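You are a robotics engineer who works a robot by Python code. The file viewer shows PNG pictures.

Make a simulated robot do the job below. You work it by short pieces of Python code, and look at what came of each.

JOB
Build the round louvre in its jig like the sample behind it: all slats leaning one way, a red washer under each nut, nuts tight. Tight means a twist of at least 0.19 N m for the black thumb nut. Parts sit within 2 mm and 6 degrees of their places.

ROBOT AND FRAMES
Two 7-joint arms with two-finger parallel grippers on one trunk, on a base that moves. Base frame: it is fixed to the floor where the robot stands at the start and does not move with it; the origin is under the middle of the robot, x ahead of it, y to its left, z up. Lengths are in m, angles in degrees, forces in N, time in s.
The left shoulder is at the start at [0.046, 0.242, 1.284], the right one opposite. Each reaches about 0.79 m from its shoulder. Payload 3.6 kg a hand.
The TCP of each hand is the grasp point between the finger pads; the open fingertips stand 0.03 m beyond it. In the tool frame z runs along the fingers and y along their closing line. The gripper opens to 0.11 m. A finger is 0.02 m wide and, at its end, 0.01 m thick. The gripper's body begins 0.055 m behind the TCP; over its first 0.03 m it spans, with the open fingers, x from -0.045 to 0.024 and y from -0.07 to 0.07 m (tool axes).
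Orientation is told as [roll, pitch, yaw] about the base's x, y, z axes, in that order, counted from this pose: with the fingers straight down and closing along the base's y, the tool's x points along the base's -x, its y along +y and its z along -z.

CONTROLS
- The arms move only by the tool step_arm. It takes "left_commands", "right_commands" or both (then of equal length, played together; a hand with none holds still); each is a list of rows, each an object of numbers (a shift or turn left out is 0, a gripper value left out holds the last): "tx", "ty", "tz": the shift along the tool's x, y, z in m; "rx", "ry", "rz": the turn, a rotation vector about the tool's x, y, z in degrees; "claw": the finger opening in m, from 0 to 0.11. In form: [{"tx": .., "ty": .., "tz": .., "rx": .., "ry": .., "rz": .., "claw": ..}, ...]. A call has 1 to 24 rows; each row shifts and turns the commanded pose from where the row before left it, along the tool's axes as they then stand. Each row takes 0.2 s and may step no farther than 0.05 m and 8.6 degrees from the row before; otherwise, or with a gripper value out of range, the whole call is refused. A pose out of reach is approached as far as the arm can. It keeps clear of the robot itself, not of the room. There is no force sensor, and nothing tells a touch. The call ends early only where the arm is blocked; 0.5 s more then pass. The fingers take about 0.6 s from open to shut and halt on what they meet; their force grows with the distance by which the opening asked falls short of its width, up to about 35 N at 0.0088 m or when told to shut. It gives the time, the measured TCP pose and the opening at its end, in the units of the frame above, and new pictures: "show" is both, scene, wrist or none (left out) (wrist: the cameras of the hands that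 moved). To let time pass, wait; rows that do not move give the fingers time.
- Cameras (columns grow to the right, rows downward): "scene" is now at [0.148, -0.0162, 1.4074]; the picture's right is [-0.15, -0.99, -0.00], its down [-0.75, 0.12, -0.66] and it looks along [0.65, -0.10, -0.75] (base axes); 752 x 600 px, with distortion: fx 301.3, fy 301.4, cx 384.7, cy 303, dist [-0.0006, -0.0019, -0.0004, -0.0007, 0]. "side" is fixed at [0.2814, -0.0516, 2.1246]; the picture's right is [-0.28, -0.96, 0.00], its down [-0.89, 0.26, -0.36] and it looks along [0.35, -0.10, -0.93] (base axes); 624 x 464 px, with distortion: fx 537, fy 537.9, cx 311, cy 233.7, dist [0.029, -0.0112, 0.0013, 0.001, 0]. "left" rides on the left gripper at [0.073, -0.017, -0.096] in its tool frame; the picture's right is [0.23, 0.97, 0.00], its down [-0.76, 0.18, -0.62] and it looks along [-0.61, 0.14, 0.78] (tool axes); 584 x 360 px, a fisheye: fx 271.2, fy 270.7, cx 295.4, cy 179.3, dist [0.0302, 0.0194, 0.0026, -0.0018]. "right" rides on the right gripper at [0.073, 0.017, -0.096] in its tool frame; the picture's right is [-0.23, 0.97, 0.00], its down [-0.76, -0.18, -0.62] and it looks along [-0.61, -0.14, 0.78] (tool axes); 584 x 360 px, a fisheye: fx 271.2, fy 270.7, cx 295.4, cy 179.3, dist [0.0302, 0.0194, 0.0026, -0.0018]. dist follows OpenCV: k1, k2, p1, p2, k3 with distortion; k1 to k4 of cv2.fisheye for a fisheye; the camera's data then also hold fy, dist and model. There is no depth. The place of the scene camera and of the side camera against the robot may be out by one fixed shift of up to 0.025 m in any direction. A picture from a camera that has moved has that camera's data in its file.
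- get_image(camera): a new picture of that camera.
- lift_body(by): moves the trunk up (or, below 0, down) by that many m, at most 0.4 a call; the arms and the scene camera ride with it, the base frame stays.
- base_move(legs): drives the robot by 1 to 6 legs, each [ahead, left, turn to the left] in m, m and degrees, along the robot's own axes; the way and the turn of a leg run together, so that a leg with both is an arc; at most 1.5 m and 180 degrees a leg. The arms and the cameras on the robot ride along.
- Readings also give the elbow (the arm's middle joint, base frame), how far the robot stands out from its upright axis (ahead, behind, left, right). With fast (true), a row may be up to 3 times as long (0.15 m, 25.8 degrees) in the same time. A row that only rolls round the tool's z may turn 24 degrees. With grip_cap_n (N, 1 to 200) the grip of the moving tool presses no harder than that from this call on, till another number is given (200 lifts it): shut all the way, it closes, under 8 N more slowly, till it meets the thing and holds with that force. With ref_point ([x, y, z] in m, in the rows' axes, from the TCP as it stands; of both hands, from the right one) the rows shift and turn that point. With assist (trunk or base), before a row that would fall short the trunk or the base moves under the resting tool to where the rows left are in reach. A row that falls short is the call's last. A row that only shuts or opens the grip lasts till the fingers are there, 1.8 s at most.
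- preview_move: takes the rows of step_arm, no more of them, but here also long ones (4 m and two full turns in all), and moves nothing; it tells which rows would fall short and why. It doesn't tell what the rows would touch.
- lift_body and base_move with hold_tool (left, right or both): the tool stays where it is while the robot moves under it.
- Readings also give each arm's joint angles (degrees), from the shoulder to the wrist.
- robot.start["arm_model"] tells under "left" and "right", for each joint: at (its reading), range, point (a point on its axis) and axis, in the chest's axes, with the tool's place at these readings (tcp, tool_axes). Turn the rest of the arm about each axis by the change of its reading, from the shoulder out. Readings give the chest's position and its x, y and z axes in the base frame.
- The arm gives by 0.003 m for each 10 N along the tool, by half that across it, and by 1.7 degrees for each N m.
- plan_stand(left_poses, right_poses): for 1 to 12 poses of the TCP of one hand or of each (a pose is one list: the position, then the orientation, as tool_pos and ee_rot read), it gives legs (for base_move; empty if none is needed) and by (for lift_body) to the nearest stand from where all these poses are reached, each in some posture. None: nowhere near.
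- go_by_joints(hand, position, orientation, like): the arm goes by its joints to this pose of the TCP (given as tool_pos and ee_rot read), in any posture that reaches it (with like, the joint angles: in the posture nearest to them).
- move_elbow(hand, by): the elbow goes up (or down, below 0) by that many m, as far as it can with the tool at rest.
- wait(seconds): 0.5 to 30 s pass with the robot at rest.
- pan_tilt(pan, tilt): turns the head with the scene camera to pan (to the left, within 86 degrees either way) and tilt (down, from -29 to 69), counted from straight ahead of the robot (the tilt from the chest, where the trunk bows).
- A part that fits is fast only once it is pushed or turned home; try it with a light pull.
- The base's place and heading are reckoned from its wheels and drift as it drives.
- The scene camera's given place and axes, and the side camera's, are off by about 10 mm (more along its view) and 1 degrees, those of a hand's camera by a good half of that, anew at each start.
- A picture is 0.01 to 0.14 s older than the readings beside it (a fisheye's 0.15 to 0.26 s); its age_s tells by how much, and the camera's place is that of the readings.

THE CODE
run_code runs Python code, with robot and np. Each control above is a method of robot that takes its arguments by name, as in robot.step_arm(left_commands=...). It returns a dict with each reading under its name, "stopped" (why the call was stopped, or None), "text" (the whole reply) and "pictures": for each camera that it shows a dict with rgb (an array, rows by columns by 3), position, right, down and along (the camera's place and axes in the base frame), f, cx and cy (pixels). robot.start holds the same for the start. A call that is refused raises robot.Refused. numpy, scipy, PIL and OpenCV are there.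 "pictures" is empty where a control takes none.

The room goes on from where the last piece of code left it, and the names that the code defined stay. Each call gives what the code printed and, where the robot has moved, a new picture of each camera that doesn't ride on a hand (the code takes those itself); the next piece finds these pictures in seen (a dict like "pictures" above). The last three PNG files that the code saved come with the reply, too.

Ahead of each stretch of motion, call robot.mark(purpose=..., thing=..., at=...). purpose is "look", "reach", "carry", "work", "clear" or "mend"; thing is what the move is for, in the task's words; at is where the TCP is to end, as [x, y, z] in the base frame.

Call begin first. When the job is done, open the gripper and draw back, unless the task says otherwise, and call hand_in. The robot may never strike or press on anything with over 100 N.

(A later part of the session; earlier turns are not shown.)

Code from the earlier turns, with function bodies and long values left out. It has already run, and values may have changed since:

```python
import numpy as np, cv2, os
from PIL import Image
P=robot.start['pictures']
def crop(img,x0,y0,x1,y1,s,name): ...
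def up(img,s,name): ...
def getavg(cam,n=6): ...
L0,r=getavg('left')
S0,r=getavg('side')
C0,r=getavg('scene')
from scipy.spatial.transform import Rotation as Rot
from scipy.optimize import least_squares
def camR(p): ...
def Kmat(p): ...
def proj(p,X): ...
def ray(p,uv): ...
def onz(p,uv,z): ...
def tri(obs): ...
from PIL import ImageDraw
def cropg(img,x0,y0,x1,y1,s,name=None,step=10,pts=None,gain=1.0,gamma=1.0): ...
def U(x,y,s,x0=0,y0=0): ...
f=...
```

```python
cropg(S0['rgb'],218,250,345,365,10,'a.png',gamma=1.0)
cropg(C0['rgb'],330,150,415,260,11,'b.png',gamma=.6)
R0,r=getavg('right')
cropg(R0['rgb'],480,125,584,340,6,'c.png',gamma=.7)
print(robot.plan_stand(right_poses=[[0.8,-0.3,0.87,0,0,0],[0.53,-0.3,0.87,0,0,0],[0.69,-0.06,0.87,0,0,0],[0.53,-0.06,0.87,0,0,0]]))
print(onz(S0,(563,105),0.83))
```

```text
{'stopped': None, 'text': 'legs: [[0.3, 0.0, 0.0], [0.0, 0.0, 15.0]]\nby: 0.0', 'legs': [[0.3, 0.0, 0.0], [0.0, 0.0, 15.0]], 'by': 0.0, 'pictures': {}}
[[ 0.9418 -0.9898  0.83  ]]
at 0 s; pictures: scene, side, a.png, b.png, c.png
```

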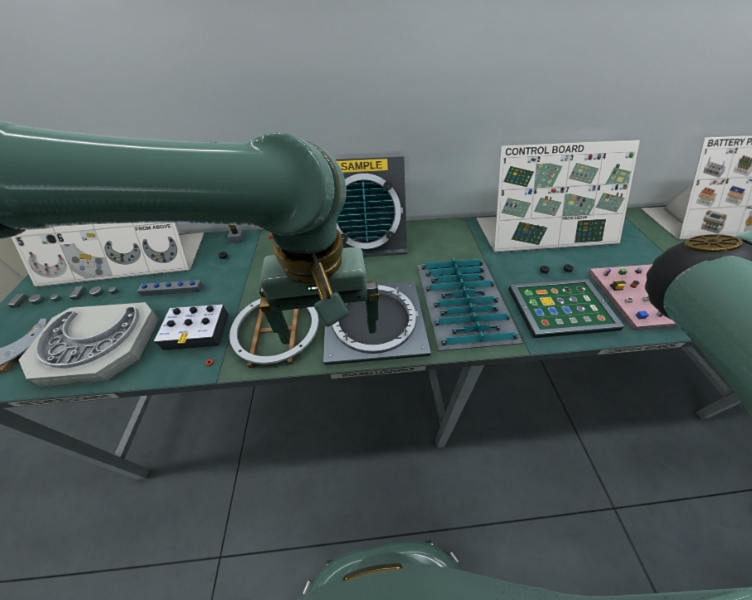

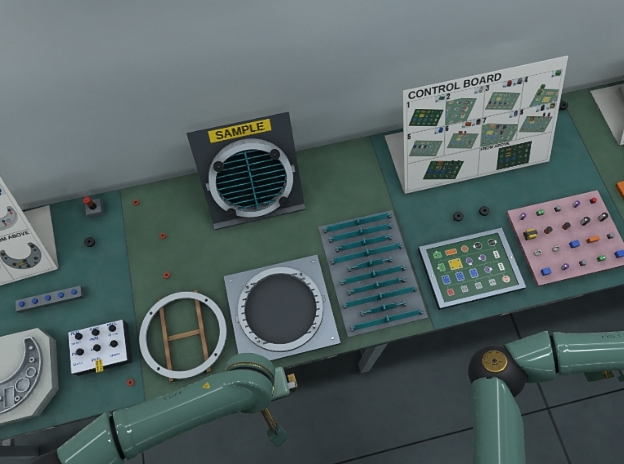

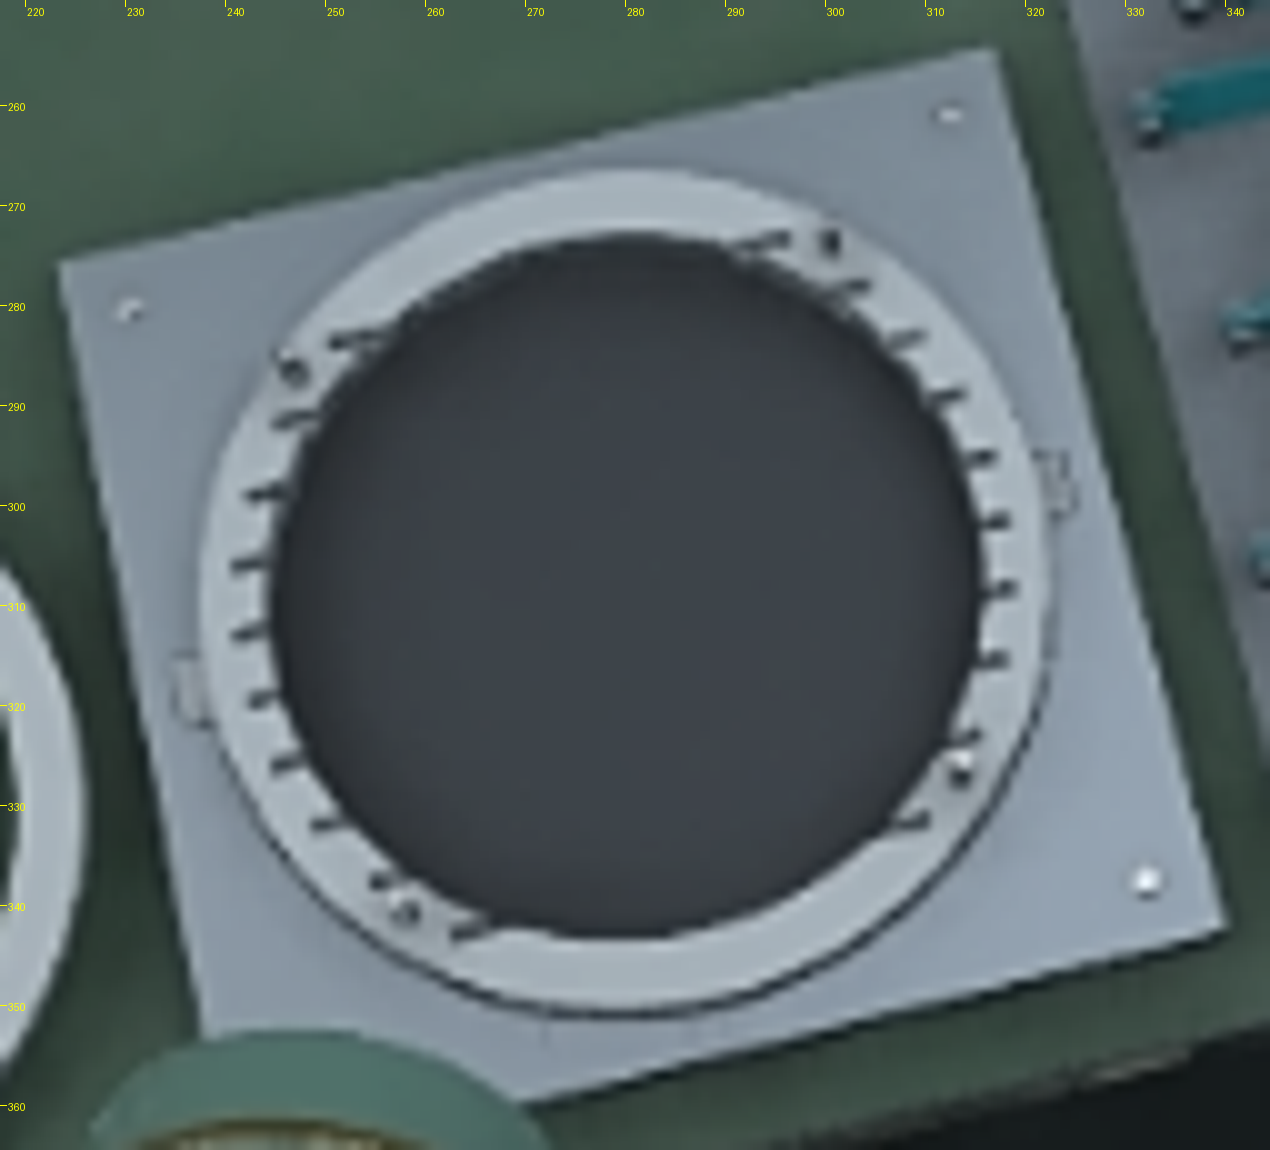

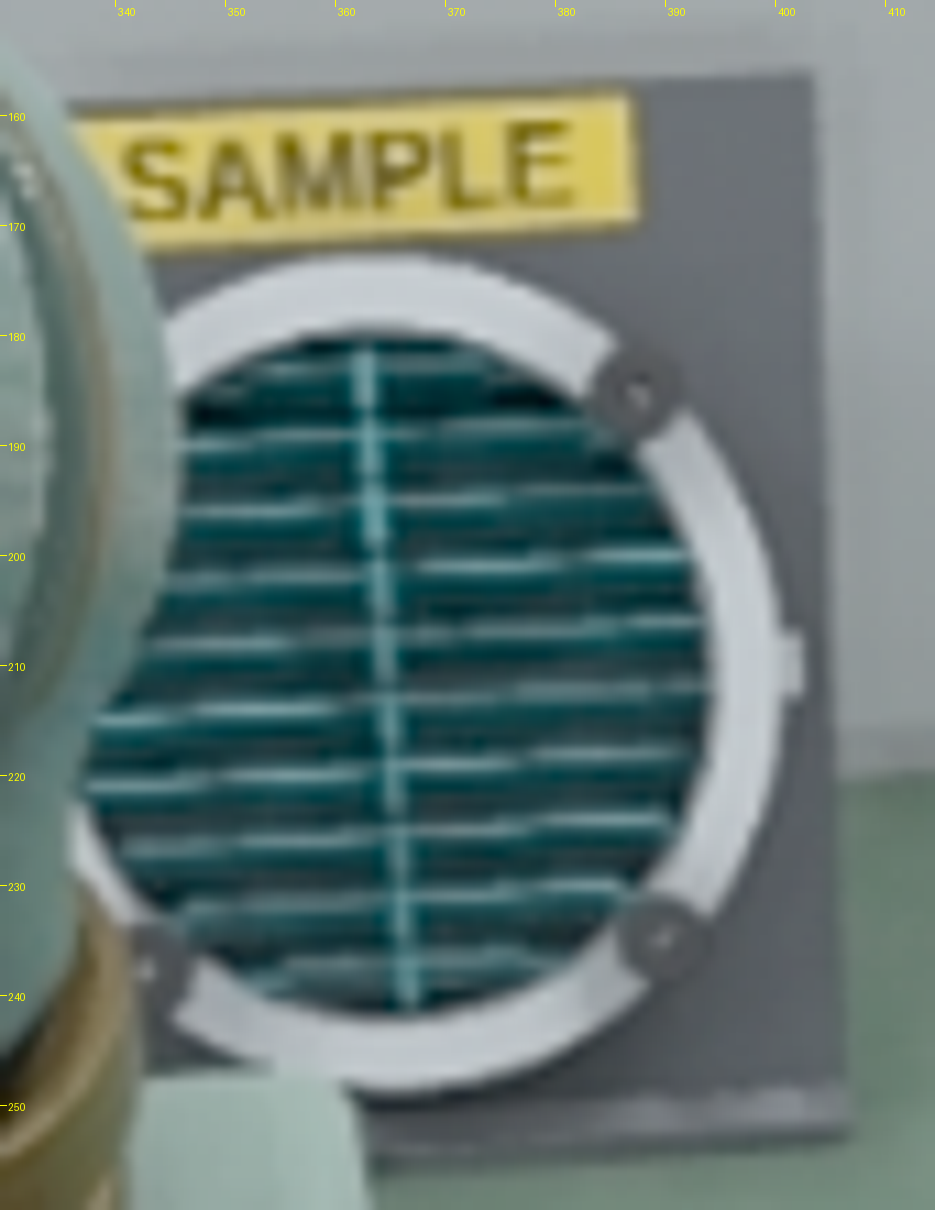

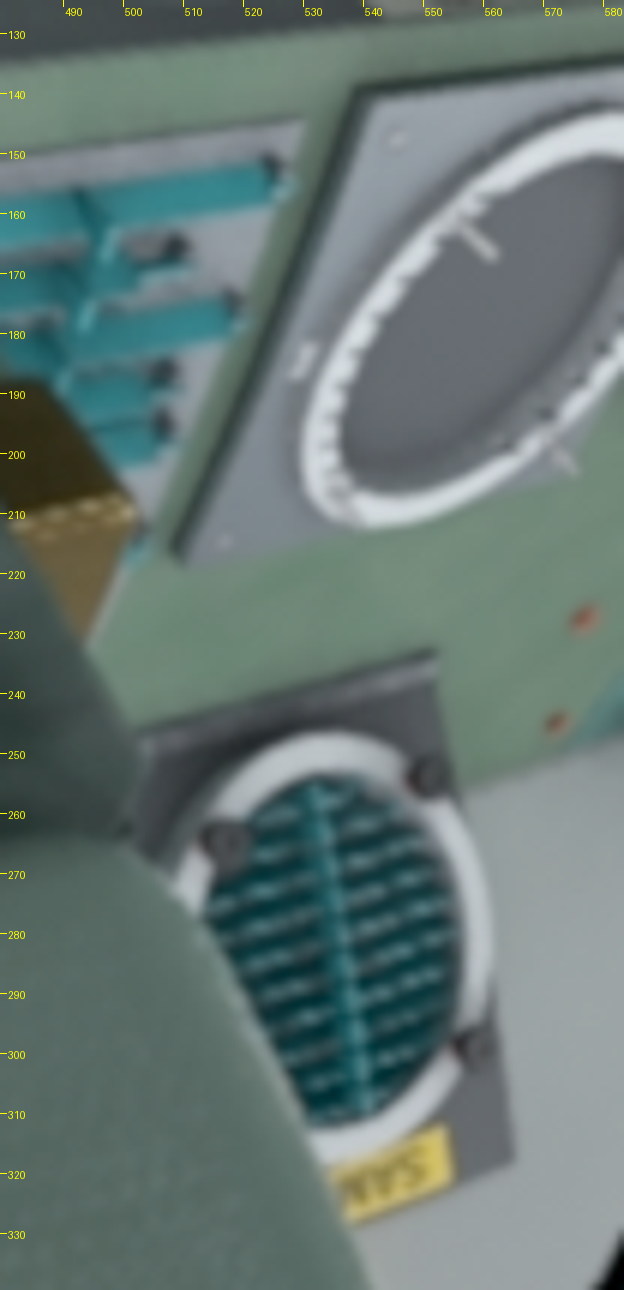

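```python
AM=robot.start['arm_model']
R_DOWN=np.diag([-1.,1,-1])
def rpy2R(rpy): return Rot.from_euler('xyz',rpy,degrees=True).as_matrix()@R_DOWN
def R2rpy(R): return Rot.from_matrix(R@R_DOWN.T).as_euler('xyz',degrees=True)
def fk(h,q):
    m=AM[h]; R=np.eye(3); t=np.zeros(3); pts=[];axs=[]
    for i in range(7):
        a=np.array(m['axis'][i]);a=a/np.linalg.norm(a); p=np.array(m['point'][i])
        pts.append(R@p+t); axs.append(R@a)
        Ri=Rot.from_rotvec(a*np.radians(q[i]-m['at'][i])).as_matrix(); ti=p-Ri@p
        t=R@ti+t; R=R@Ri
    return R@np.array(m['tcp'])+t, R@np.array(m['tool_axes']).T, np.array(pts), np.array(axs)
def ik(h,pos,Rt,q0,chest,Rc,w=0.0):
    pc=Rc.T@(np.array(pos)-chest); Rl=Rc.T@Rt
    rg=np.array(AM[h]['range']); lo=rg[:,0]+3; hi=rg[:,1]-3
    q0=np.clip(q0,lo+.01,hi-.01)
    def f(q):
        p,R,_,_=fk(h,q); return np.r_[(p-pc)*1000,Rot.from_matrix(R@Rl.T).as_rotvec()*200,(q-q0)*0.003]
    s=least_squares(f,q0,bounds=(lo,hi)); return s.x,np.linalg.norm(s.fun[:6])
st=robot.start
ch=np.array(st['chest position']); Rc=np.array(st['chest axes']).T
for h in ['left','right']:
    p,R,pts,_=fk(h,st[h+'_joint angles']); print(ch+Rc@p, R2rpy(Rc@R), np.linalg.norm(pts[3]-pts[1]),np.linalg.norm(pts[5]-pts[3]),np.linalg.norm(p-pts[5]))
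print(onz(C0,[(380,543),(300,595),(460,570)],0.25), onz(C0,[(441,447),(148,475)],0.0))
print(onz(S0,[U(1085,822,2.5),U(362,1003,2.5),U(300,478,2.5),U(930,340,2.5)],0.82))
print('washers',onz(S0,[U(340,506,2.5),U(408,590,2.5),U(416,688,2.5),U(325,956,2.5)],0.83))
print('nuts',onz(S0,[U(224,604,2.5),U(1145,540,2.5),U(1210,526,2.5),U(1410,264,2.5)],0.83))
print('fins',onz(S0,[U(432,180,9,310,200),U(700,1065,9,310,200)],0.85))
for dx in [0.15,0.2,0.25]:
  for dz in [0,-0.1,-0.15]:
    out=[]
    for pos in [[0.8,-0.3,0.88],[0.8,-0.3,0.95],[0.53,-0.3,0.88],[0.69,-0.06,0.88],[0.69,-0.06,0.95],[0.53,-0.06,0.88]]:
        q,e=ik('right',pos,R_DOWN,np.array(st['right_joint angles']),ch+[dx,0,dz],Rc); out.append((round(e,1),round(q[3])))
    print(dx,dz,out)
```

```text
[0.4097 0.027  1.0944] [ 0.0952  0.0082 -0.0654] 0.31330907981794176 0.28946574926923585 0.1900238669207543
[ 0.266  -0.6446  1.0931] [-0.0411 -0.0196  0.015 ] 0.3133293775109192 0.2894659533836881 0.1899241427564938
[[ 0.1993 -0.0101  0.25  ]
 [ 0.121   0.2247  0.25  ]
 [ 0.1032 -0.2291  0.25  ]] [[ 0.4957 -0.3194  0.    ]
 [ 0.5753  0.909   0.    ]]
[[ 0.4506 -0.412   0.82  ]
 [ 0.4829  0.2917  0.82  ]
 [ 1.0355  0.2629  0.82  ]
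 [ 1.007  -0.442   0.82  ]]
washers [[0.9852 0.2252 0.83  ]
 [0.871  0.1741 0.83  ]
 [0.7647 0.1859 0.83  ]
 [0.5325 0.3149 0.83  ]]
nuts [[ 0.9091  0.3574  0.83  ]
 [ 0.7085 -0.5768  0.83  ]
 [ 0.7042 -0.6479  0.83  ]
 [ 0.9411 -0.991   0.83  ]]
fins [[ 0.7639 -0.3183  0.85  ]
 [ 0.5011 -0.3068  0.85  ]]
0.15 0 [(np.float64(30.5), 11), (np.float64(15.4), 11), (np.float64(18.8), 105), (np.float64(0.0), 50), (np.float64(41.6), 5), (np.float64(129.8), 5)]
0.15 -0.1 [(np.float64(10.7), 11), (np.float64(4.1), 11), (np.float64(25.8), 115), (np.float64(46.9), 5), (np.float64(54.6), 5), (np.float64(159.0), 5)]
0.15 -0.15 [(np.float64(5.4), 11), (np.float64(2.9), 11), (np.float64(27.0), 119), (np.float64(53.0), 5), (np.float64(56.1), 5), (np.float64(168.6), 5)]
0.2 0 [(np.float64(0.0), 27), (np.float64(0.0), 46), (np.float64(25.5), 115), (np.float64(58.8), 5), (np.float64(76.2), 5), (np.float64(160.9), 5)]
0.2 -0.1 [(np.float64(0.0), 50), (np.float64(0.0), 55), (np.float64(28.5), 127), (np.float64(82.0), 5), (np.float64(90.7), 5), (np.float64(208.3), 113)]
0.2 -0.15 [(np.float64(0.0), 54), (np.float64(0.0), 56), (np.float64(28.4), 130), (np.float64(88.9), 5), (np.float64(92.7), 5), (np.float64(209.5), 129)]
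0.25 0 [(np.float64(0.0), 59), (np.float64(0.0), 69), (np.float64(28.3), 124), (np.float64(91.2), 5), (np.float64(110.7), 5), (np.float64(204.7), 101)]
0.25 -0.1 [(np.float64(0.0), 72), (np.float64(0.0), 76), (np.float64(26.7), 137), (np.float64(117.0), 5), (np.float64(127.2), 5), (np.float64(207.9), 141)]
0.25 -0.15 [(np.float64(0.0), 75), (np.float64(0.0), 77), (np.float64(24.9), 141), (np.float64(125.0), 5), (np.float64(130.0), 5), (np.float64(205.8), 141)]
at 0 s; pictures: none, as the robot has not moved
```

```python
def rodr(a,t):
    K=np.array([[0,-a[2],a[1]],[a[2],0,-a[0]],[-a[1],a[0],0]]); return np.eye(3)+np.sin(t)*K+(1-np.cos(t))*K@K
MM={h:dict(ax=[np.array(a)/np.linalg.norm(a) for a in AM[h]['axis']],pt=[np.array(p) for p in AM[h]['point']],at=np.array(AM[h]['at']),tcp=np.array(AM[h]['tcp']),T=np.array(AM[h]['tool_axes']).T,rg=np.array(AM[h]['range'])) for h in AM}
def fk(h,q):
    m=MM[h]; R=np.eye(3); t=np.zeros(3); pts=[];axs=[]; dq=np.radians(np.array(q)-m['at'])
    for i in range(7):
        a=m['ax'][i]; p=m['pt'][i]; pts.append(R@p+t); axs.append(R@a)
        Ri=rodr(a,dq[i]); t=R@(p-Ri@p)+t; R=R@Ri
    return R@m['tcp']+t,R@m['T'],np.array(pts),np.array(axs)
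def logR(R): return cv2.Rodrigues(R)[0].ravel()
def ik(h,pos,Rt,q0,chest,Rc,it=80,center=0.0):
    pc=Rc.T@(np.array(pos)-chest); Rl=Rc.T@Rt; rg=MM[h]['rg']; lo=rg[:,0]+2; hi=rg[:,1]-2; q=np.clip(np.array(q0,float),lo,hi)
    for k in range(it):
        p,R,pts,ax=fk(h,q); e=np.r_[pc-p,0.25*logR(Rl@R.T)]
        if np.linalg.norm(e)<1e-4 and (center==0 or k>it*.7): break
        J=np.r_[np.cross(ax,p-pts).T,0.25*ax.T]
        free=np.ones(7,bool)
        for _ in range(2):
            Jf=J*free; Ji=Jf.T@np.linalg.inv(Jf@Jf.T+1e-4*np.eye(6)); d=Ji@e
            if center and k<it*.7:
                g=-(q-rg.mean(1))/(rg[:,1]-rg[:,0])*2; g=g**5*center; d=d+(np.eye(7)-Ji@Jf)@(g*free)
            bad=((q<=lo)&(d<0))|((q>=hi)&(d>0))
            if not bad.any(): break
            free&=~bad
        n=np.abs(d).max(); d=d*min(1,0.3/max(n,1e-9)); q=np.clip(q+np.degrees(d),lo,hi)
    p,R,_,_=fk(h,q); return q,np.linalg.norm(np.r_[pc-p,0.25*logR(Rl@R.T)])*1000
def margin(h,q): rg=MM[h]['rg']; return np.minimum(q-rg[:,0],rg[:,1]-q).min()
rng=np.random.default_rng(0)
def iks(h,pos,Rt,chest,Rc,n=20):
    out=[]
    for i in range(n):
        rg=MM[h]['rg']; q,e=ik(h,pos,Rt,rng.uniform(rg[:,0],rg[:,1]),chest,Rc,center=.5)
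        if e<1 and all(np.abs(q-o).max()>15 for o in out): out.append(q)
    return sorted(out,key=lambda q:-margin(h,q))
for q in iks('right',[0.62,-0.2,0.9],R_DOWN,ch+[.2,0,0],Rc,40): print(np.round(q),round(margin('right',q)), ch+[.2,0,0]+Rc@fk('right',q)[2][3])
```

```text
[ 58.  42. -79. 102.  92. -99.  89.] 42 [ 0.4522 -0.4301  1.1417]
[  86.   40. -116.  102. -124.   72. -133.] 31 [ 0.4987 -0.4201  1.2335]
[  18.  -13.    4.  102.   50. -153.   58.] 10 [ 0.3476 -0.1749  0.9951]
[ 18. -16.   6. 102.  99. 151. 107.] 7 [ 0.348  -0.161   0.9989]
at 0 s; pictures: none, as the robot has not moved
```

```python
q0=np.array([58,42,-79,102,92,-99,89.])
for dx in [0.18,0.22,0.26,0.3]:
  for dz in [0,-0.08]:
    out=[]
    for pos in [[0.78,-0.32,0.88],[0.50,-0.3,0.88],[0.50,-0.3,0.96],[0.68,-0.06,0.88],[0.53,-0.06,0.88],[0.53,-0.06,0.96],[0.71,-0.65,0.85]]:
        q,e=ik('right',pos,R_DOWN,q0,ch+[dx,0,dz],Rc,center=.5); out.append((int(e),int(q[3]),int(margin('right',q))))
    print(dx,dz,out)
for p in [[0.985,0.225,0.85],[0.91,0.357,0.85],[0.87,0.174,0.85]]:
    print(p,robot.plan_stand(left_poses=[p+[0,0,0]])['text'], robot.plan_stand(left_poses=[p+[0,-20,0]])['text'])
print(robot.plan_stand(right_poses=[[0.94,-0.99,0.85,0,0,0]])['text'])
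```

```text
0.18 0 [(0, 24, 22), (0, 119, 24), (0, 129, 14), (0, 66, 34), (0, 104, 39), (0, 113, 30), (75, 22, 20)]
0.18 -0.08 [(0, 45, 43), (0, 129, 14), (0, 134, 9), (0, 76, 38), (0, 113, 30), (0, 118, 25), (50, 24, 22)]
0.22 0 [(0, 53, 51), (0, 126, 17), (0, 136, 7), (0, 79, 39), (0, 111, 32), (0, 120, 23), (46, 26, 24)]
0.22 -0.08 [(0, 65, 60), (0, 136, 7), (3, 142, 2), (0, 88, 42), (0, 120, 23), (0, 125, 18), (22, 4, 2)]
0.26 0 [(0, 69, 62), (0, 132, 11), (7, 142, 2), (0, 89, 42), (0, 118, 25), (0, 127, 16), (21, 4, 2)]
0.26 -0.08 [(0, 79, 59), (7, 142, 2), (33, 142, 2), (0, 98, 45), (0, 127, 16), (0, 133, 10), (0, 26, 24)]
0.3 0 [(0, 82, 61), (0, 138, 5), (33, 142, 2), (0, 98, 45), (0, 123, 20), (0, 133, 10), (0, 24, 22)]
0.3 -0.08 [(0, 91, 52), (33, 142, 2), (62, 142, 2), (0, 107, 36), (0, 133, 10), (0, 139, 4), (0, 48, 46)]
[0.985, 0.225, 0.85] legs: [[0.3, 0.0, 0.0], [0.0, 0.0, -30.0]]
by: -0.2 legs: [[0.3, 0.0, 0.0], [0.0, 0.0, -15.0]]
by: -0.2
[0.91, 0.357, 0.85] legs: [[0.375, 0.075, 0.0]]
by: -0.1 legs: [[0.225, 0.0, 0.0]]
by: -0.3
[0.87, 0.174, 0.85] legs: [[0.3, 0.0, 0.0]]
by: -0.2 legs: [[0.225, 0.0, 0.0]]
by: -0.2
legs: [[0.375, -0.6, 0.0], [0.0, 0.0, 15.0]]
by: -0.1
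at 0 s; pictures: scene, side
```

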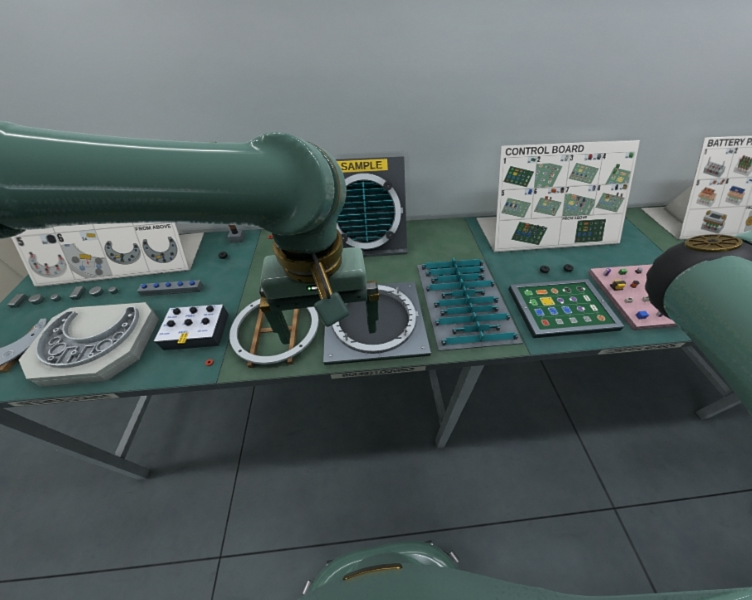

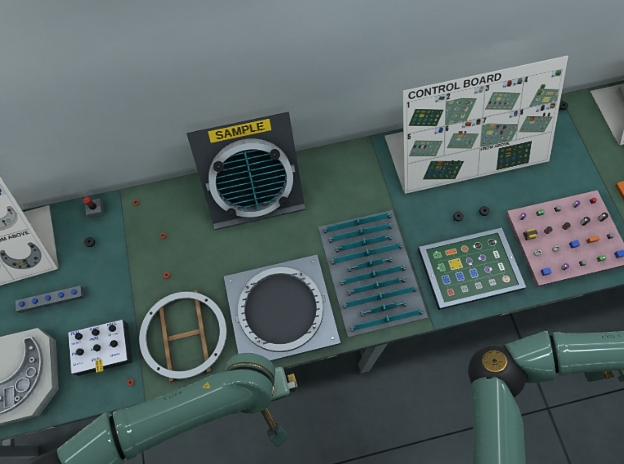

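```python
STATE={}
def upd(r):
    for k,v in r.items():
        if k not in('pictures','text'): STATE[k]=v
    return r
upd(robot.start)
def pose(h): return np.array(STATE[h+'_tool_pos'],float), rpy2R(STATE[h+'_ee_rot'])
def chest(): return np.array(STATE['chest position'],float), np.array(STATE['chest axes'],float).T
PICS={}
def snap(cam,name,n=6):
    p,_=getavg(cam,n); p['cam']=cam; p['base']=list(STATE['robot x, y, heading']); p['head']=list(STATE['head pan, tilt'])
    if cam in('left','right'): p['tcp'],p['R']=pose(cam); p['open']=STATE[cam+'_opening']; p['q']=STATE[cam+'_joint angles']
    PICS[name]=p; return p
for nm,p,c in [('L0',L0,'left'),('R0',R0,'right'),('S0',S0,'side'),('C0',C0,'scene')]:
    p['cam']=c; p['base']=list(STATE['robot x, y, heading']); p['head']=list(STATE['head pan, tilt'])
    if c in('left','right'): p['tcp'],p['R']=pose(c)
    PICS[nm]=p
robot.mark(purpose='reach',thing='slats on their tray',at=[0.468,-0.644,1.093])
r=upd(robot.base_move(legs=[[0.2,0,0]])); print(r['text'])
L1=snap('left','L1');C1=snap('scene','C1');R1=snap('right','R1')
up(L1['rgb'],2.5,'a.png'); up(R1['rgb'],2.5,'b.png')
```

```text
t: 2.8
left_tool_pos: [0.6117, 0.0271, 1.0947]
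left_ee_rot: [0.1, 0.1, 0.0]
left_opening: 0.1098
left_joint angles: [104.5, 17.0, -101.7, 102.1, 126.7, -95.4, 112.2]
left_elbow: [0.5472, 0.3076, 1.3304]
right_tool_pos: [0.466, -0.6445, 1.0919]
right_ee_rot: [0.0, 0.1, 0.0]
right_opening: 0.1099
right_joint angles: [75.1, 19.6, 77.1, 92.0, 54.0, 140.4, 19.4]
right_elbow: [0.5157, -0.3746, 1.1969]
trunk travel left (down, up): [-0.399, 0.364]
robot x, y, heading: [0.2044, -0.0006, 0.1]
stands out: [0.468, 0.299, 0.364, 0.715]
chest position: [0.226, -0.0002, 1.2847]
chest axes: [[0.9972, -0.0006, -0.0748], [0.0006, 1.0, 0.0002], [0.0748, -0.0002, 0.9972]]
head pan, tilt: [-8.8, 48.9]
at 3 s; pictures: scene, side, a.png, b.png
```

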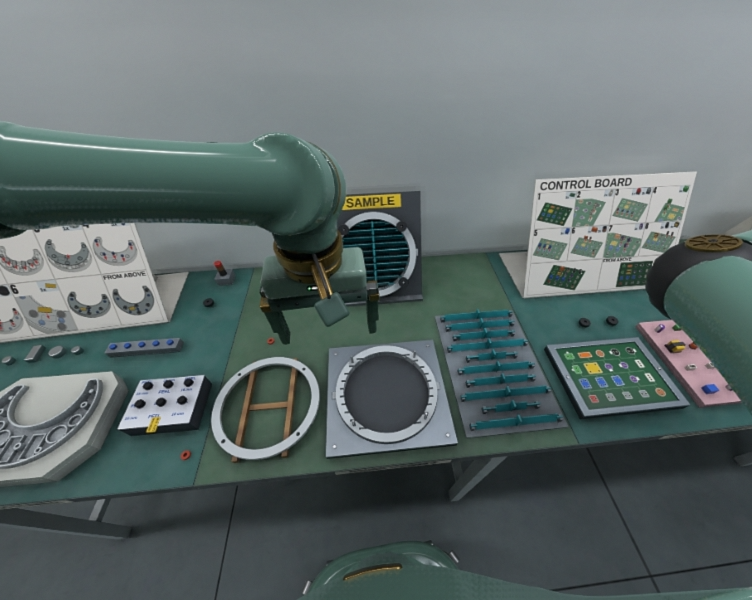

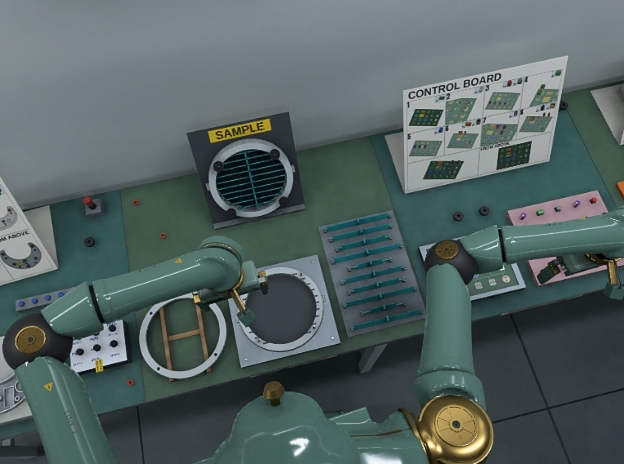

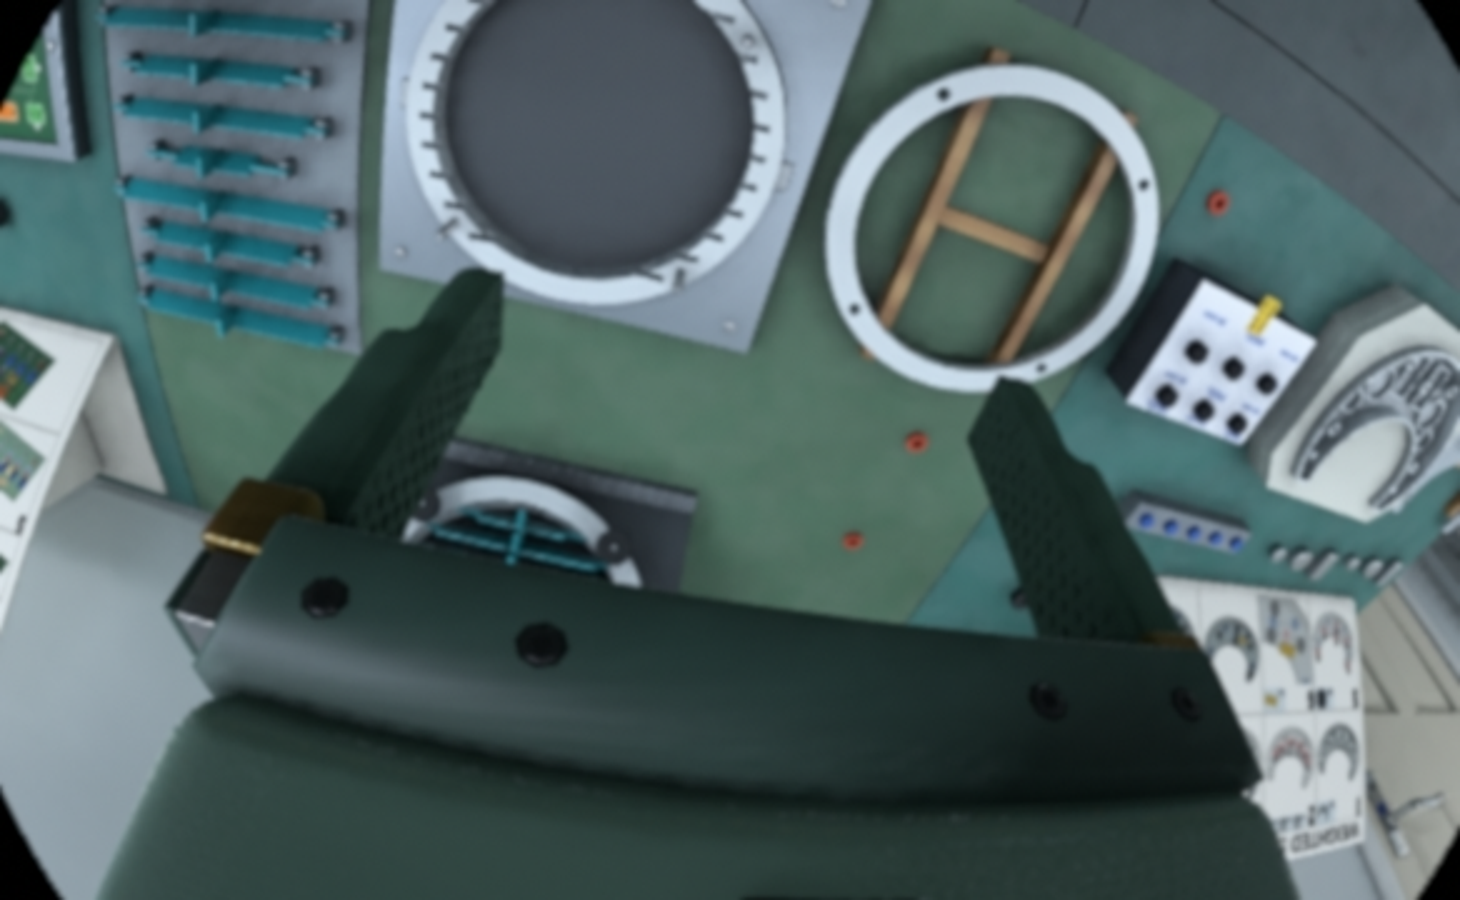

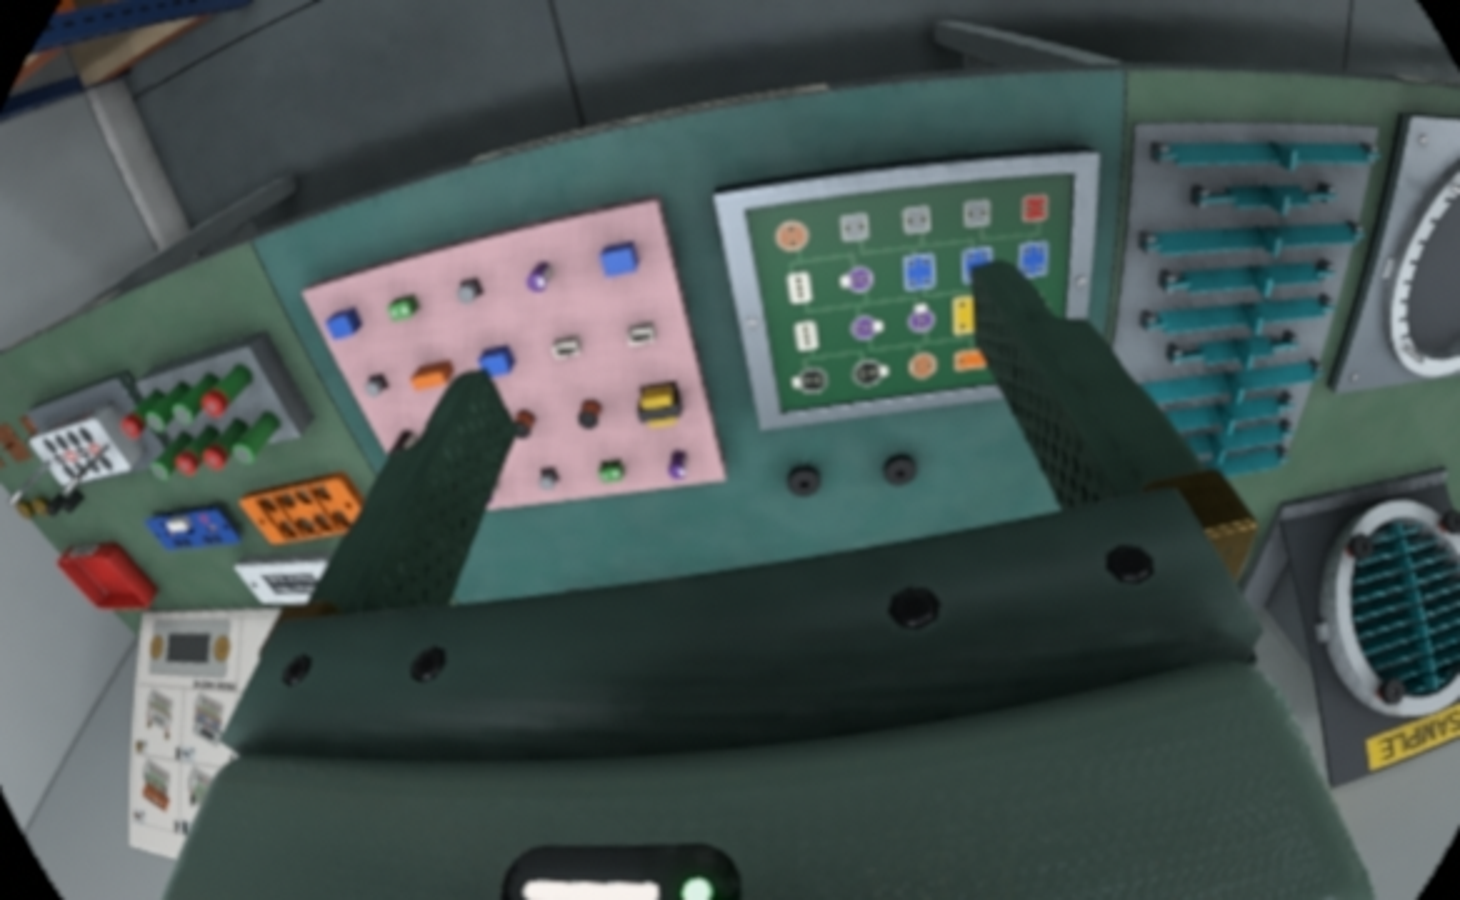

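```python
cropg(C1['rgb'],170,330,470,475,5,'a.png')
cropg(C1['rgb'],430,295,630,445,7,'b.png')
S1=snap('side','S1')
cropg(L1['rgb'],140,0,340,150,7,'c.png')
```

```text
at 3 s; pictures: a.png, b.png, c.png
```

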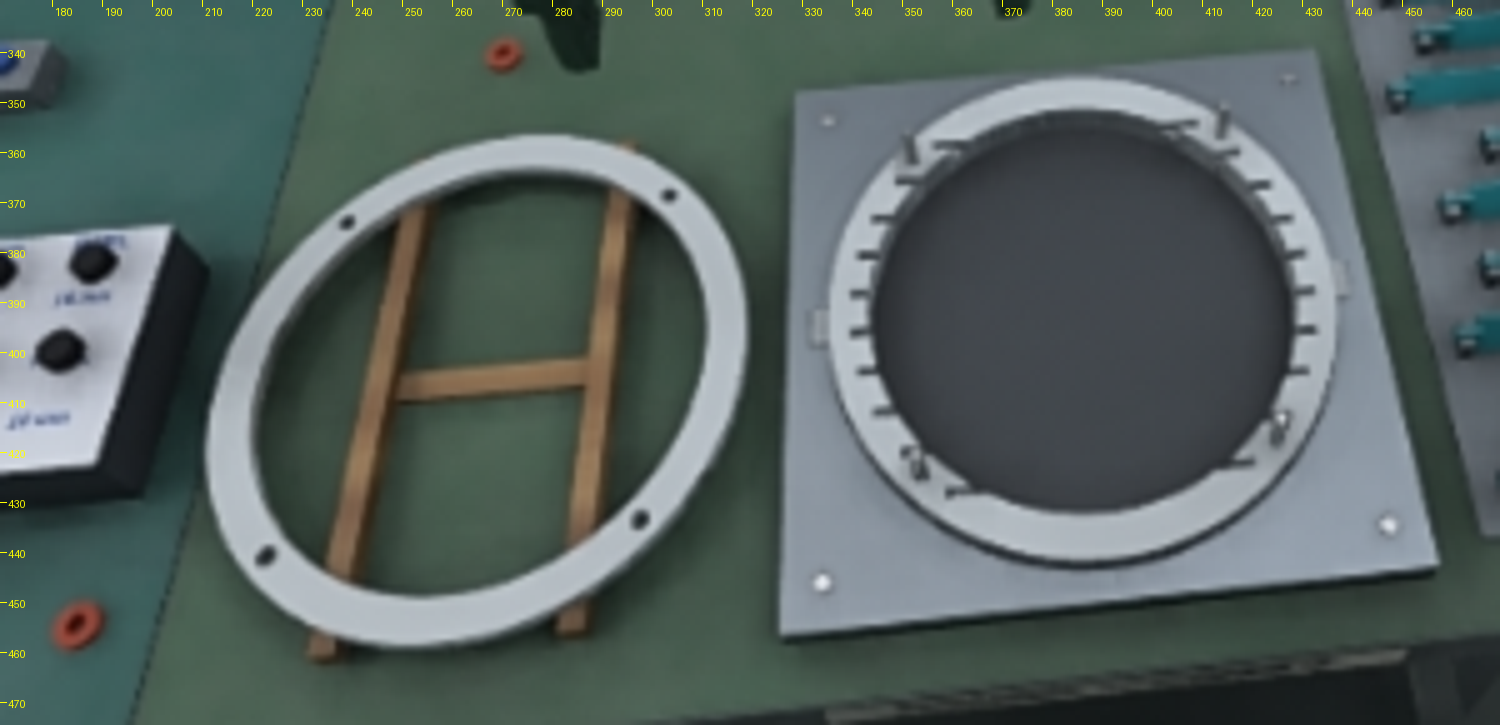

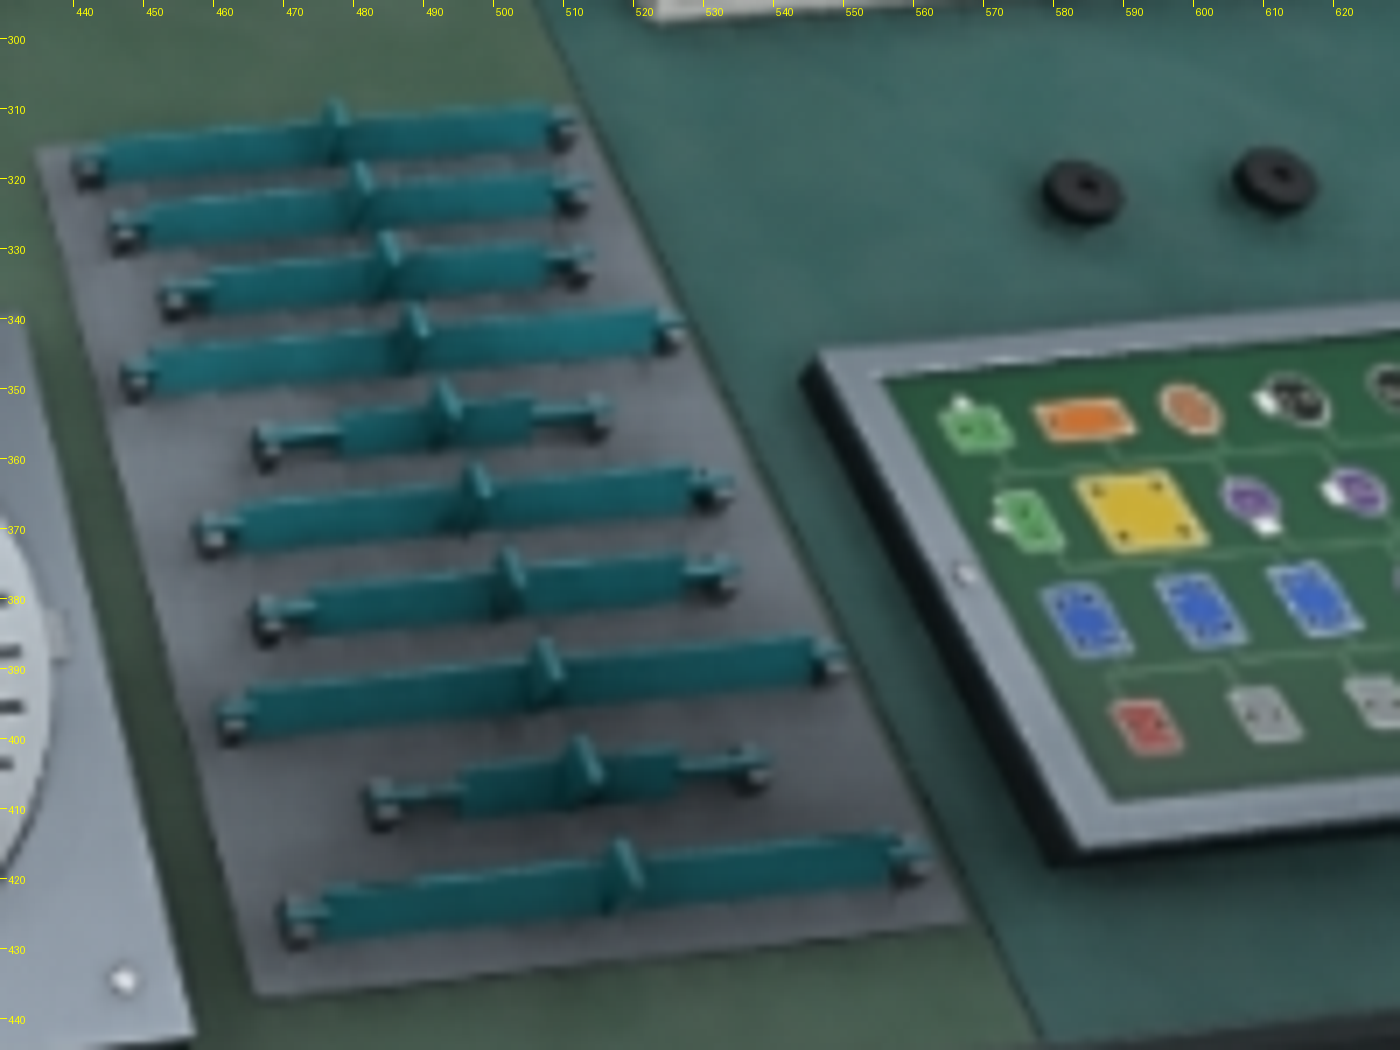

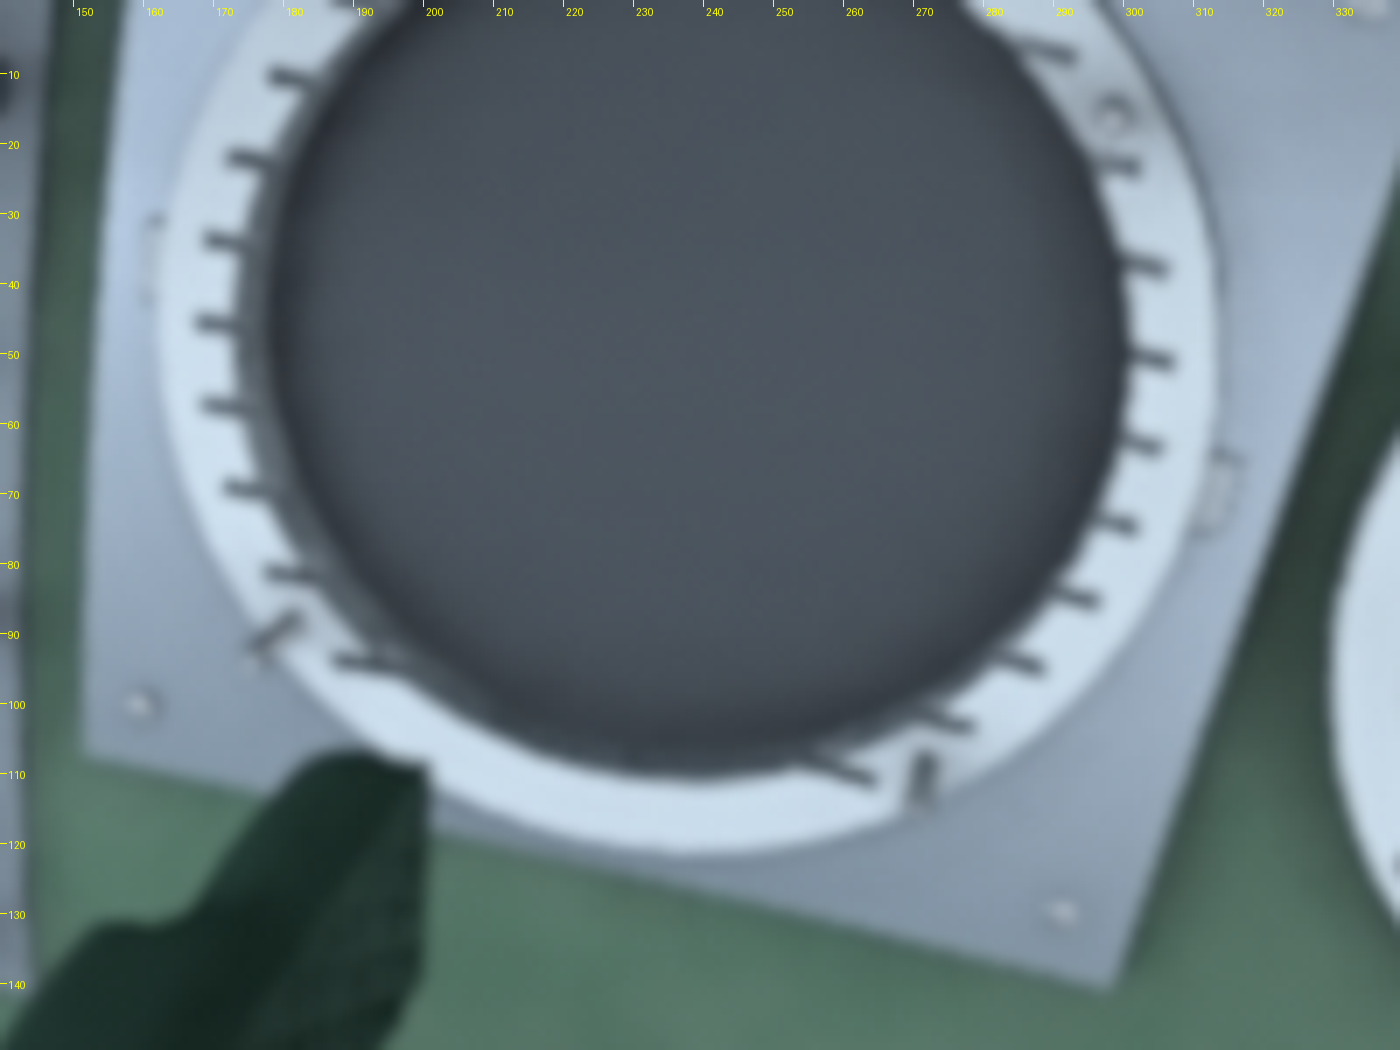

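```python
OBS={}
def ob(pic,name,uv): OBS[(pic,name)]=np.array(uv,float)
def obs(pic,d,s=1,x0=0,y0=0):
    for k,v in d.items(): ob(pic,k,U(v[0],v[1],s,x0,y0) if s!=1 else v)
obs('C0',dict(b_nl=(521,861),b_nr=(892,831),b_fr=(839,583),w0=(37,889),h_nl=(160,843),h_nr=(403,823),h_fl=(206,663),nL=(92,457),pc_nl=(495,888),pc_nr=(922,853)),4,200,140)
obs('C0',dict(t_nl=(337,1050),t_nr=(1187,982),t_fl=(120,201),pc_fr=(95,372)),10,405,245)
obs('S0',dict(b_nr=(1147,881),b_fr=(949,114),b_fl=(129,308),pc_fl=(57,262),pc_fr=(997,46),pc_nr=(1227,926)),10,218,250)
obs('S0',dict(w0=(42,610),h_nl=(153,555),h_nr=(382,498),h_fl=(124,332),h_fr=(345,281),w1=(186,181),w2=(172,23)),4,120,230)
obs('S0',dict(nL=(224,603),nR1=(1146,539),nR2=(1211,525),w3=(340,506)),2.5)
obs('S0',dict(t_nl=(342,1235),t_nr=(1065,1057),t_fl=(74,244),t_fr=(745,88)),9,310,200)
obs('C1',dict(b_nl=(822,582),b_nr=(1388,524),b_fr=(1289,77),b_fl=(828,121),w0=(77,624),w1=(503,53),h_nl=(265,555),h_nr=(640,519),h_fl=(347,221),h_fr=(669,194),pc_nl=(779,635),pc_nr=(1440,565),pc_fl=(796,92),pc_fr=(1315,49)),5,170,330)
obs('C1',dict(nR1=(1088,186),nR2=(1280,174),t_nl=(254,996),t_nr=(972,920),t_fl=(34,148),cb_l=(964,574),cb_fl=(820,351),cb_nl=(1078,851)),7,430,295)
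obs('C0',dict(cb_l=(1206,624),cb_fl=(1058,400)),10,405,245)
obs('S0',dict(cb_l=(1101,682),cb_fl=(982,424)),9,310,200)
obs('L0',dict(b_nl=(751,322),b_nr=(419,245),b_fl=(679,538),w0=(1089,431),h_nr=(838,389),h_fl=(931,561),h_fr=(773,530),w1=(835,604),nR1=(64,404),nR2=(17,388),pc_nr=(398,219),pc_nl=(781,303),pc_fl=(696,552)),2.5)
obs('L1',dict(b_fr=(140,706),b_fl=(1062,911),pc_fr=(80,755),pc_fl=(1116,992)),7,140,0)
obs('L1',dict(h_nr=(944,94),h_nl=(1144,184),h_fr=(854,309),h_fl=(1041,368),w0=(1219,203),w1=(917,442),w2=(853,541),t_fl=(360,354)),2.5)
obs('R1',dict(nR1=(900,470),nR2=(803,481),b_nr=(1422,140),b_fr=(1355,377),cb_l=(1081,281),cb_nl=(1099,153),t_nr=(1135,124),t_nl=(1378,128)),2.5)
obs('R0',dict(b_nr=(398,139),b_fr=(223,541),w1=(583,618),w2=(556,722),t_nl=(306,118)),6,480,125)
CAMS=['left','right','scene','side']
CAL={c:np.zeros(6) for c in CAMS}; PO={}; STAND={}; PTS={}
def standkey(p): return p.get('stand',0)
for n in ['L0','R0','C0']: PICS[n]['stand']=0
for n in ['L1','R1','C1']: PICS[n]['stand']=1
CUR=1
def corr(p,cal=None,po=None,sd=None):
    c=p['cam']; cal=CAL[c] if cal is None else cal
    R=camR(p); pos=np.array(p['position'])+R@cal[:3]; R=R@Rot.from_rotvec(cal[3:]).as_matrix()
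    if po is not None: pos=pos+po[:3]; R=Rot.from_rotvec(po[3:]).as_matrix()@R
    if sd is not None:
        Rz=Rot.from_rotvec([0,0,sd[2]]).as_matrix(); c0=np.array([p['base'][0],p['base'][1],0]); pos=Rz@(pos-c0)+c0+[sd[0],sd[1],0]; R=Rz@R
    q=dict(p); q['position']=pos; q['right'],q['down'],q['along']=R.T; return q
def cp(n):
    p=PICS[n]; return corr(p,None,PO.get(n),STAND.get(standkey(p)) if p['cam']!='side' else None)
def bundle(ref,verbose=True,wpx={'left':.5,'right':.5,'scene':.4,'side':.4}):
    from collections import Counter
    cnt=Counter(k[1] for k in OBS); names=[k for k in cnt if cnt[k]>=2]
    pics=sorted(set(k[0] for k in OBS if k[1] in names)); stands=sorted(set(standkey(PICS[n]) for n in pics if PICS[n]['cam']!='side')-{ref})
    for k in names:
        if k not in PTS: PTS[k]=tri([(cp(a),OBS[(a,b)]) for a,b in OBS if b==k])[0]
    x0=np.r_[np.concatenate([CAL[c] for c in CAMS]),np.concatenate([PO.get(n,np.zeros(6)) for n in pics]),np.concatenate([STAND.get(s,np.zeros(3)) for s in stands]+[[]]),np.concatenate([PTS[k] for k in names])]
    i1=24;i2=i1+6*len(pics);i3=i2+3*len(stands)
    idx={n:[names.index(b) for a,b in OBS if a==n and b in names] for n in pics}; uv={n:np.array([OBS[(a,b)] for a,b in OBS if a==n and b in names]) for n in pics}
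    def f(x,det=False):
        X=x[i3:].reshape(-1,3); res=[];D={}
        for j,n in enumerate(pics):
            p=PICS[n]; c=CAMS.index(p['cam']); s=standkey(p); sd=x[i2+3*stands.index(s):][:3] if (s in stands and p['cam']!='side') else None
            e=proj(corr(p,x[6*c:6*c+6],x[i1+6*j:i1+6*j+6],sd),X[idx[n]])-uv[n]; D[n]=e
            e=e/wpx[p['cam']]; e=np.sign(e)*np.sqrt(2*(np.sqrt(1+e*e)-1)); res.append(e.ravel())
        for c in range(4): res.append(x[6*c:6*c+6]/([.004]*3+[.008]*3 if c<2 else [.015]*3+[.015]*3))
        res.append((x[i1:i2].reshape(-1,6)/([.001]*3+[.0015]*3)).ravel()); res.append((x[i2:i3].reshape(-1,3)/[.004,.004,.005]).ravel())
        return D if det else np.concatenate(res)
    s=least_squares(f,x0,x_scale=1e-3); x=s.x
    for c in range(4): CAL[CAMS[c]]=x[6*c:6*c+6]
    for j,n in enumerate(pics): PO[n]=x[i1+6*j:i1+6*j+6]
    STAND.pop(ref,None)
    for j,k in enumerate(stands): STAND[k]=x[i2+3*j:i2+3*j+3]
    for j,k in enumerate(names): PTS[k]=x[i3+3*j:i3+3*j+3]
    cov=np.linalg.inv(s.jac.T@s.jac); sg=np.sqrt(np.diag(cov))
    if verbose:
        for c in range(4): print(CAMS[c],np.round(x[6*c:6*c+3]*1000,1),np.round(np.degrees(x[6*c+3:6*c+6]),2),'+-',np.round(sg[6*c:6*c+3]*1000,1),np.round(np.degrees(sg[6*c+3:6*c+6]),2))
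        D=f(x,True)
        for n in pics: print(n,'rms',round(np.sqrt((D[n]**2).mean()),2),np.round(PO[n][:3]*1000,1),np.round(np.degrees(PO[n][3:]),2),[(names[i],np.round(e,1)) for i,e in zip(idx[n],D[n]) if np.abs(e).max()>1.2])
        print(STAND)
        if verbose==2:
            for j,k in enumerate(names): print(k,PTS[k],np.round(sg[i3+3*j:i3+3*j+3]*1000,1))
bundle(1,2)
```

```text
left [ 0.8 -2.6 -0.1] [-0.3  -0.81  0.09] +- [3.5 3.3 3.2] [0.29 0.29 0.27]
right [0.2 2.3 0.6] [ 0.43  0.43 -0.12] +- [3.7 3.4 3.2] [0.34 0.31 0.27]
scene [ 0.6 -5.1 -2.2] [ 0.09 -0.45  0.3 ] +- [4.  4.2 3.6] [0.28 0.29 0.27]
side [-0.9  0.4 -2.2] [ 0.74 -0.55  0.89] +- [9.  9.6 7.8] [0.41 0.38 0.28]
C0 rms 0.22 [-0.3  0.   0. ] [ 0.    0.01 -0.04] []
C1 rms 0.2 [ 0.3 -0.  -0. ] [ 0.   -0.01  0.04] []
L0 rms 0.25 [0.1 0.3 0.8] [-0.02 -0.03 -0.03] []
L1 rms 0.22 [-0.3 -0.3 -0.8] [-0.    0.02  0.01] []
R0 rms 9.84 [ 0.2 -0.4 -0.3] [-0.05  0.01  0.06] [('w1', array([ 13. , -22.8])), ('w2', array([  0.5, -16.7]))]
R1 rms 0.23 [-0.1  0.4  0.4] [ 0.06  0.   -0.05] []
S0 rms 0.17 [-0.  0.  0.] [ 0.01 -0.01 -0.01] []
{0: array([ 0.0005, -0.0014,  0.0021])}
b_nl [0.5333 0.0575 0.812 ] [4.1 4.3 6.1]
b_nr [ 0.5191 -0.1574  0.8141] [3.4 3.7 4.6]
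b_fr [ 0.7213 -0.1684  0.8158] [4.1 3.8 4.9]
w0 [0.5652 0.337  0.8007] [4.5 6.  5.8]
h_nl [0.5727 0.2625 0.82  ] [4.2 5.5 5.5]
h_nr [0.5646 0.1242 0.8198] [3.9 4.6 5.2]
h_fl [0.7122 0.2555 0.8179] [4.8 5.6 5.7]
nL [0.9546 0.3773 0.8091] [7.3 7.1 7.3]
pc_nl [0.5171 0.073  0.8121] [4.  4.4 6.3]
pc_nr [ 0.5037 -0.1729  0.8113] [3.5 3.8 5.2]
t_nl [ 0.5129 -0.1949  0.8025] [3.4 3.7 4.7]
t_nr [ 0.5019 -0.4031  0.7991] [3.4 3.7 4.7]
t_fl [ 0.8145 -0.2121  0.8024] [4.9 4.  5.5]
pc_fr [ 0.7387 -0.1868  0.81  ] [4.4 3.9 5.4]
b_fl [0.7353 0.0458 0.8124] [4.6 4.4 5.8]
pc_fl [0.7557 0.062  0.8069] [4.8 4.6 5.9]
h_fr [0.7028 0.1161 0.8192] [4.5 4.7 5.7]
w1 [0.8064 0.203  0.7982] [5.4 5.5 6.3]
w2 [0.9193 0.1909 0.7956] [6.4 5.7 6.8]
nR1 [ 0.7334 -0.5794  0.8066] [4.5 4.3 5.4]
nR2 [ 0.7282 -0.6524  0.8054] [4.7 4.7 5.7]
cb_l [ 0.5958 -0.4477  0.8153] [3.6 3.8 4.8]
cb_fl [ 0.678  -0.4438  0.816 ] [4.2 4.1 5.5]
cb_nl [ 0.513  -0.4352  0.8121] [3.5 3.7 4.7]
at 3 s; pictures: none, as the robot has not moved
```

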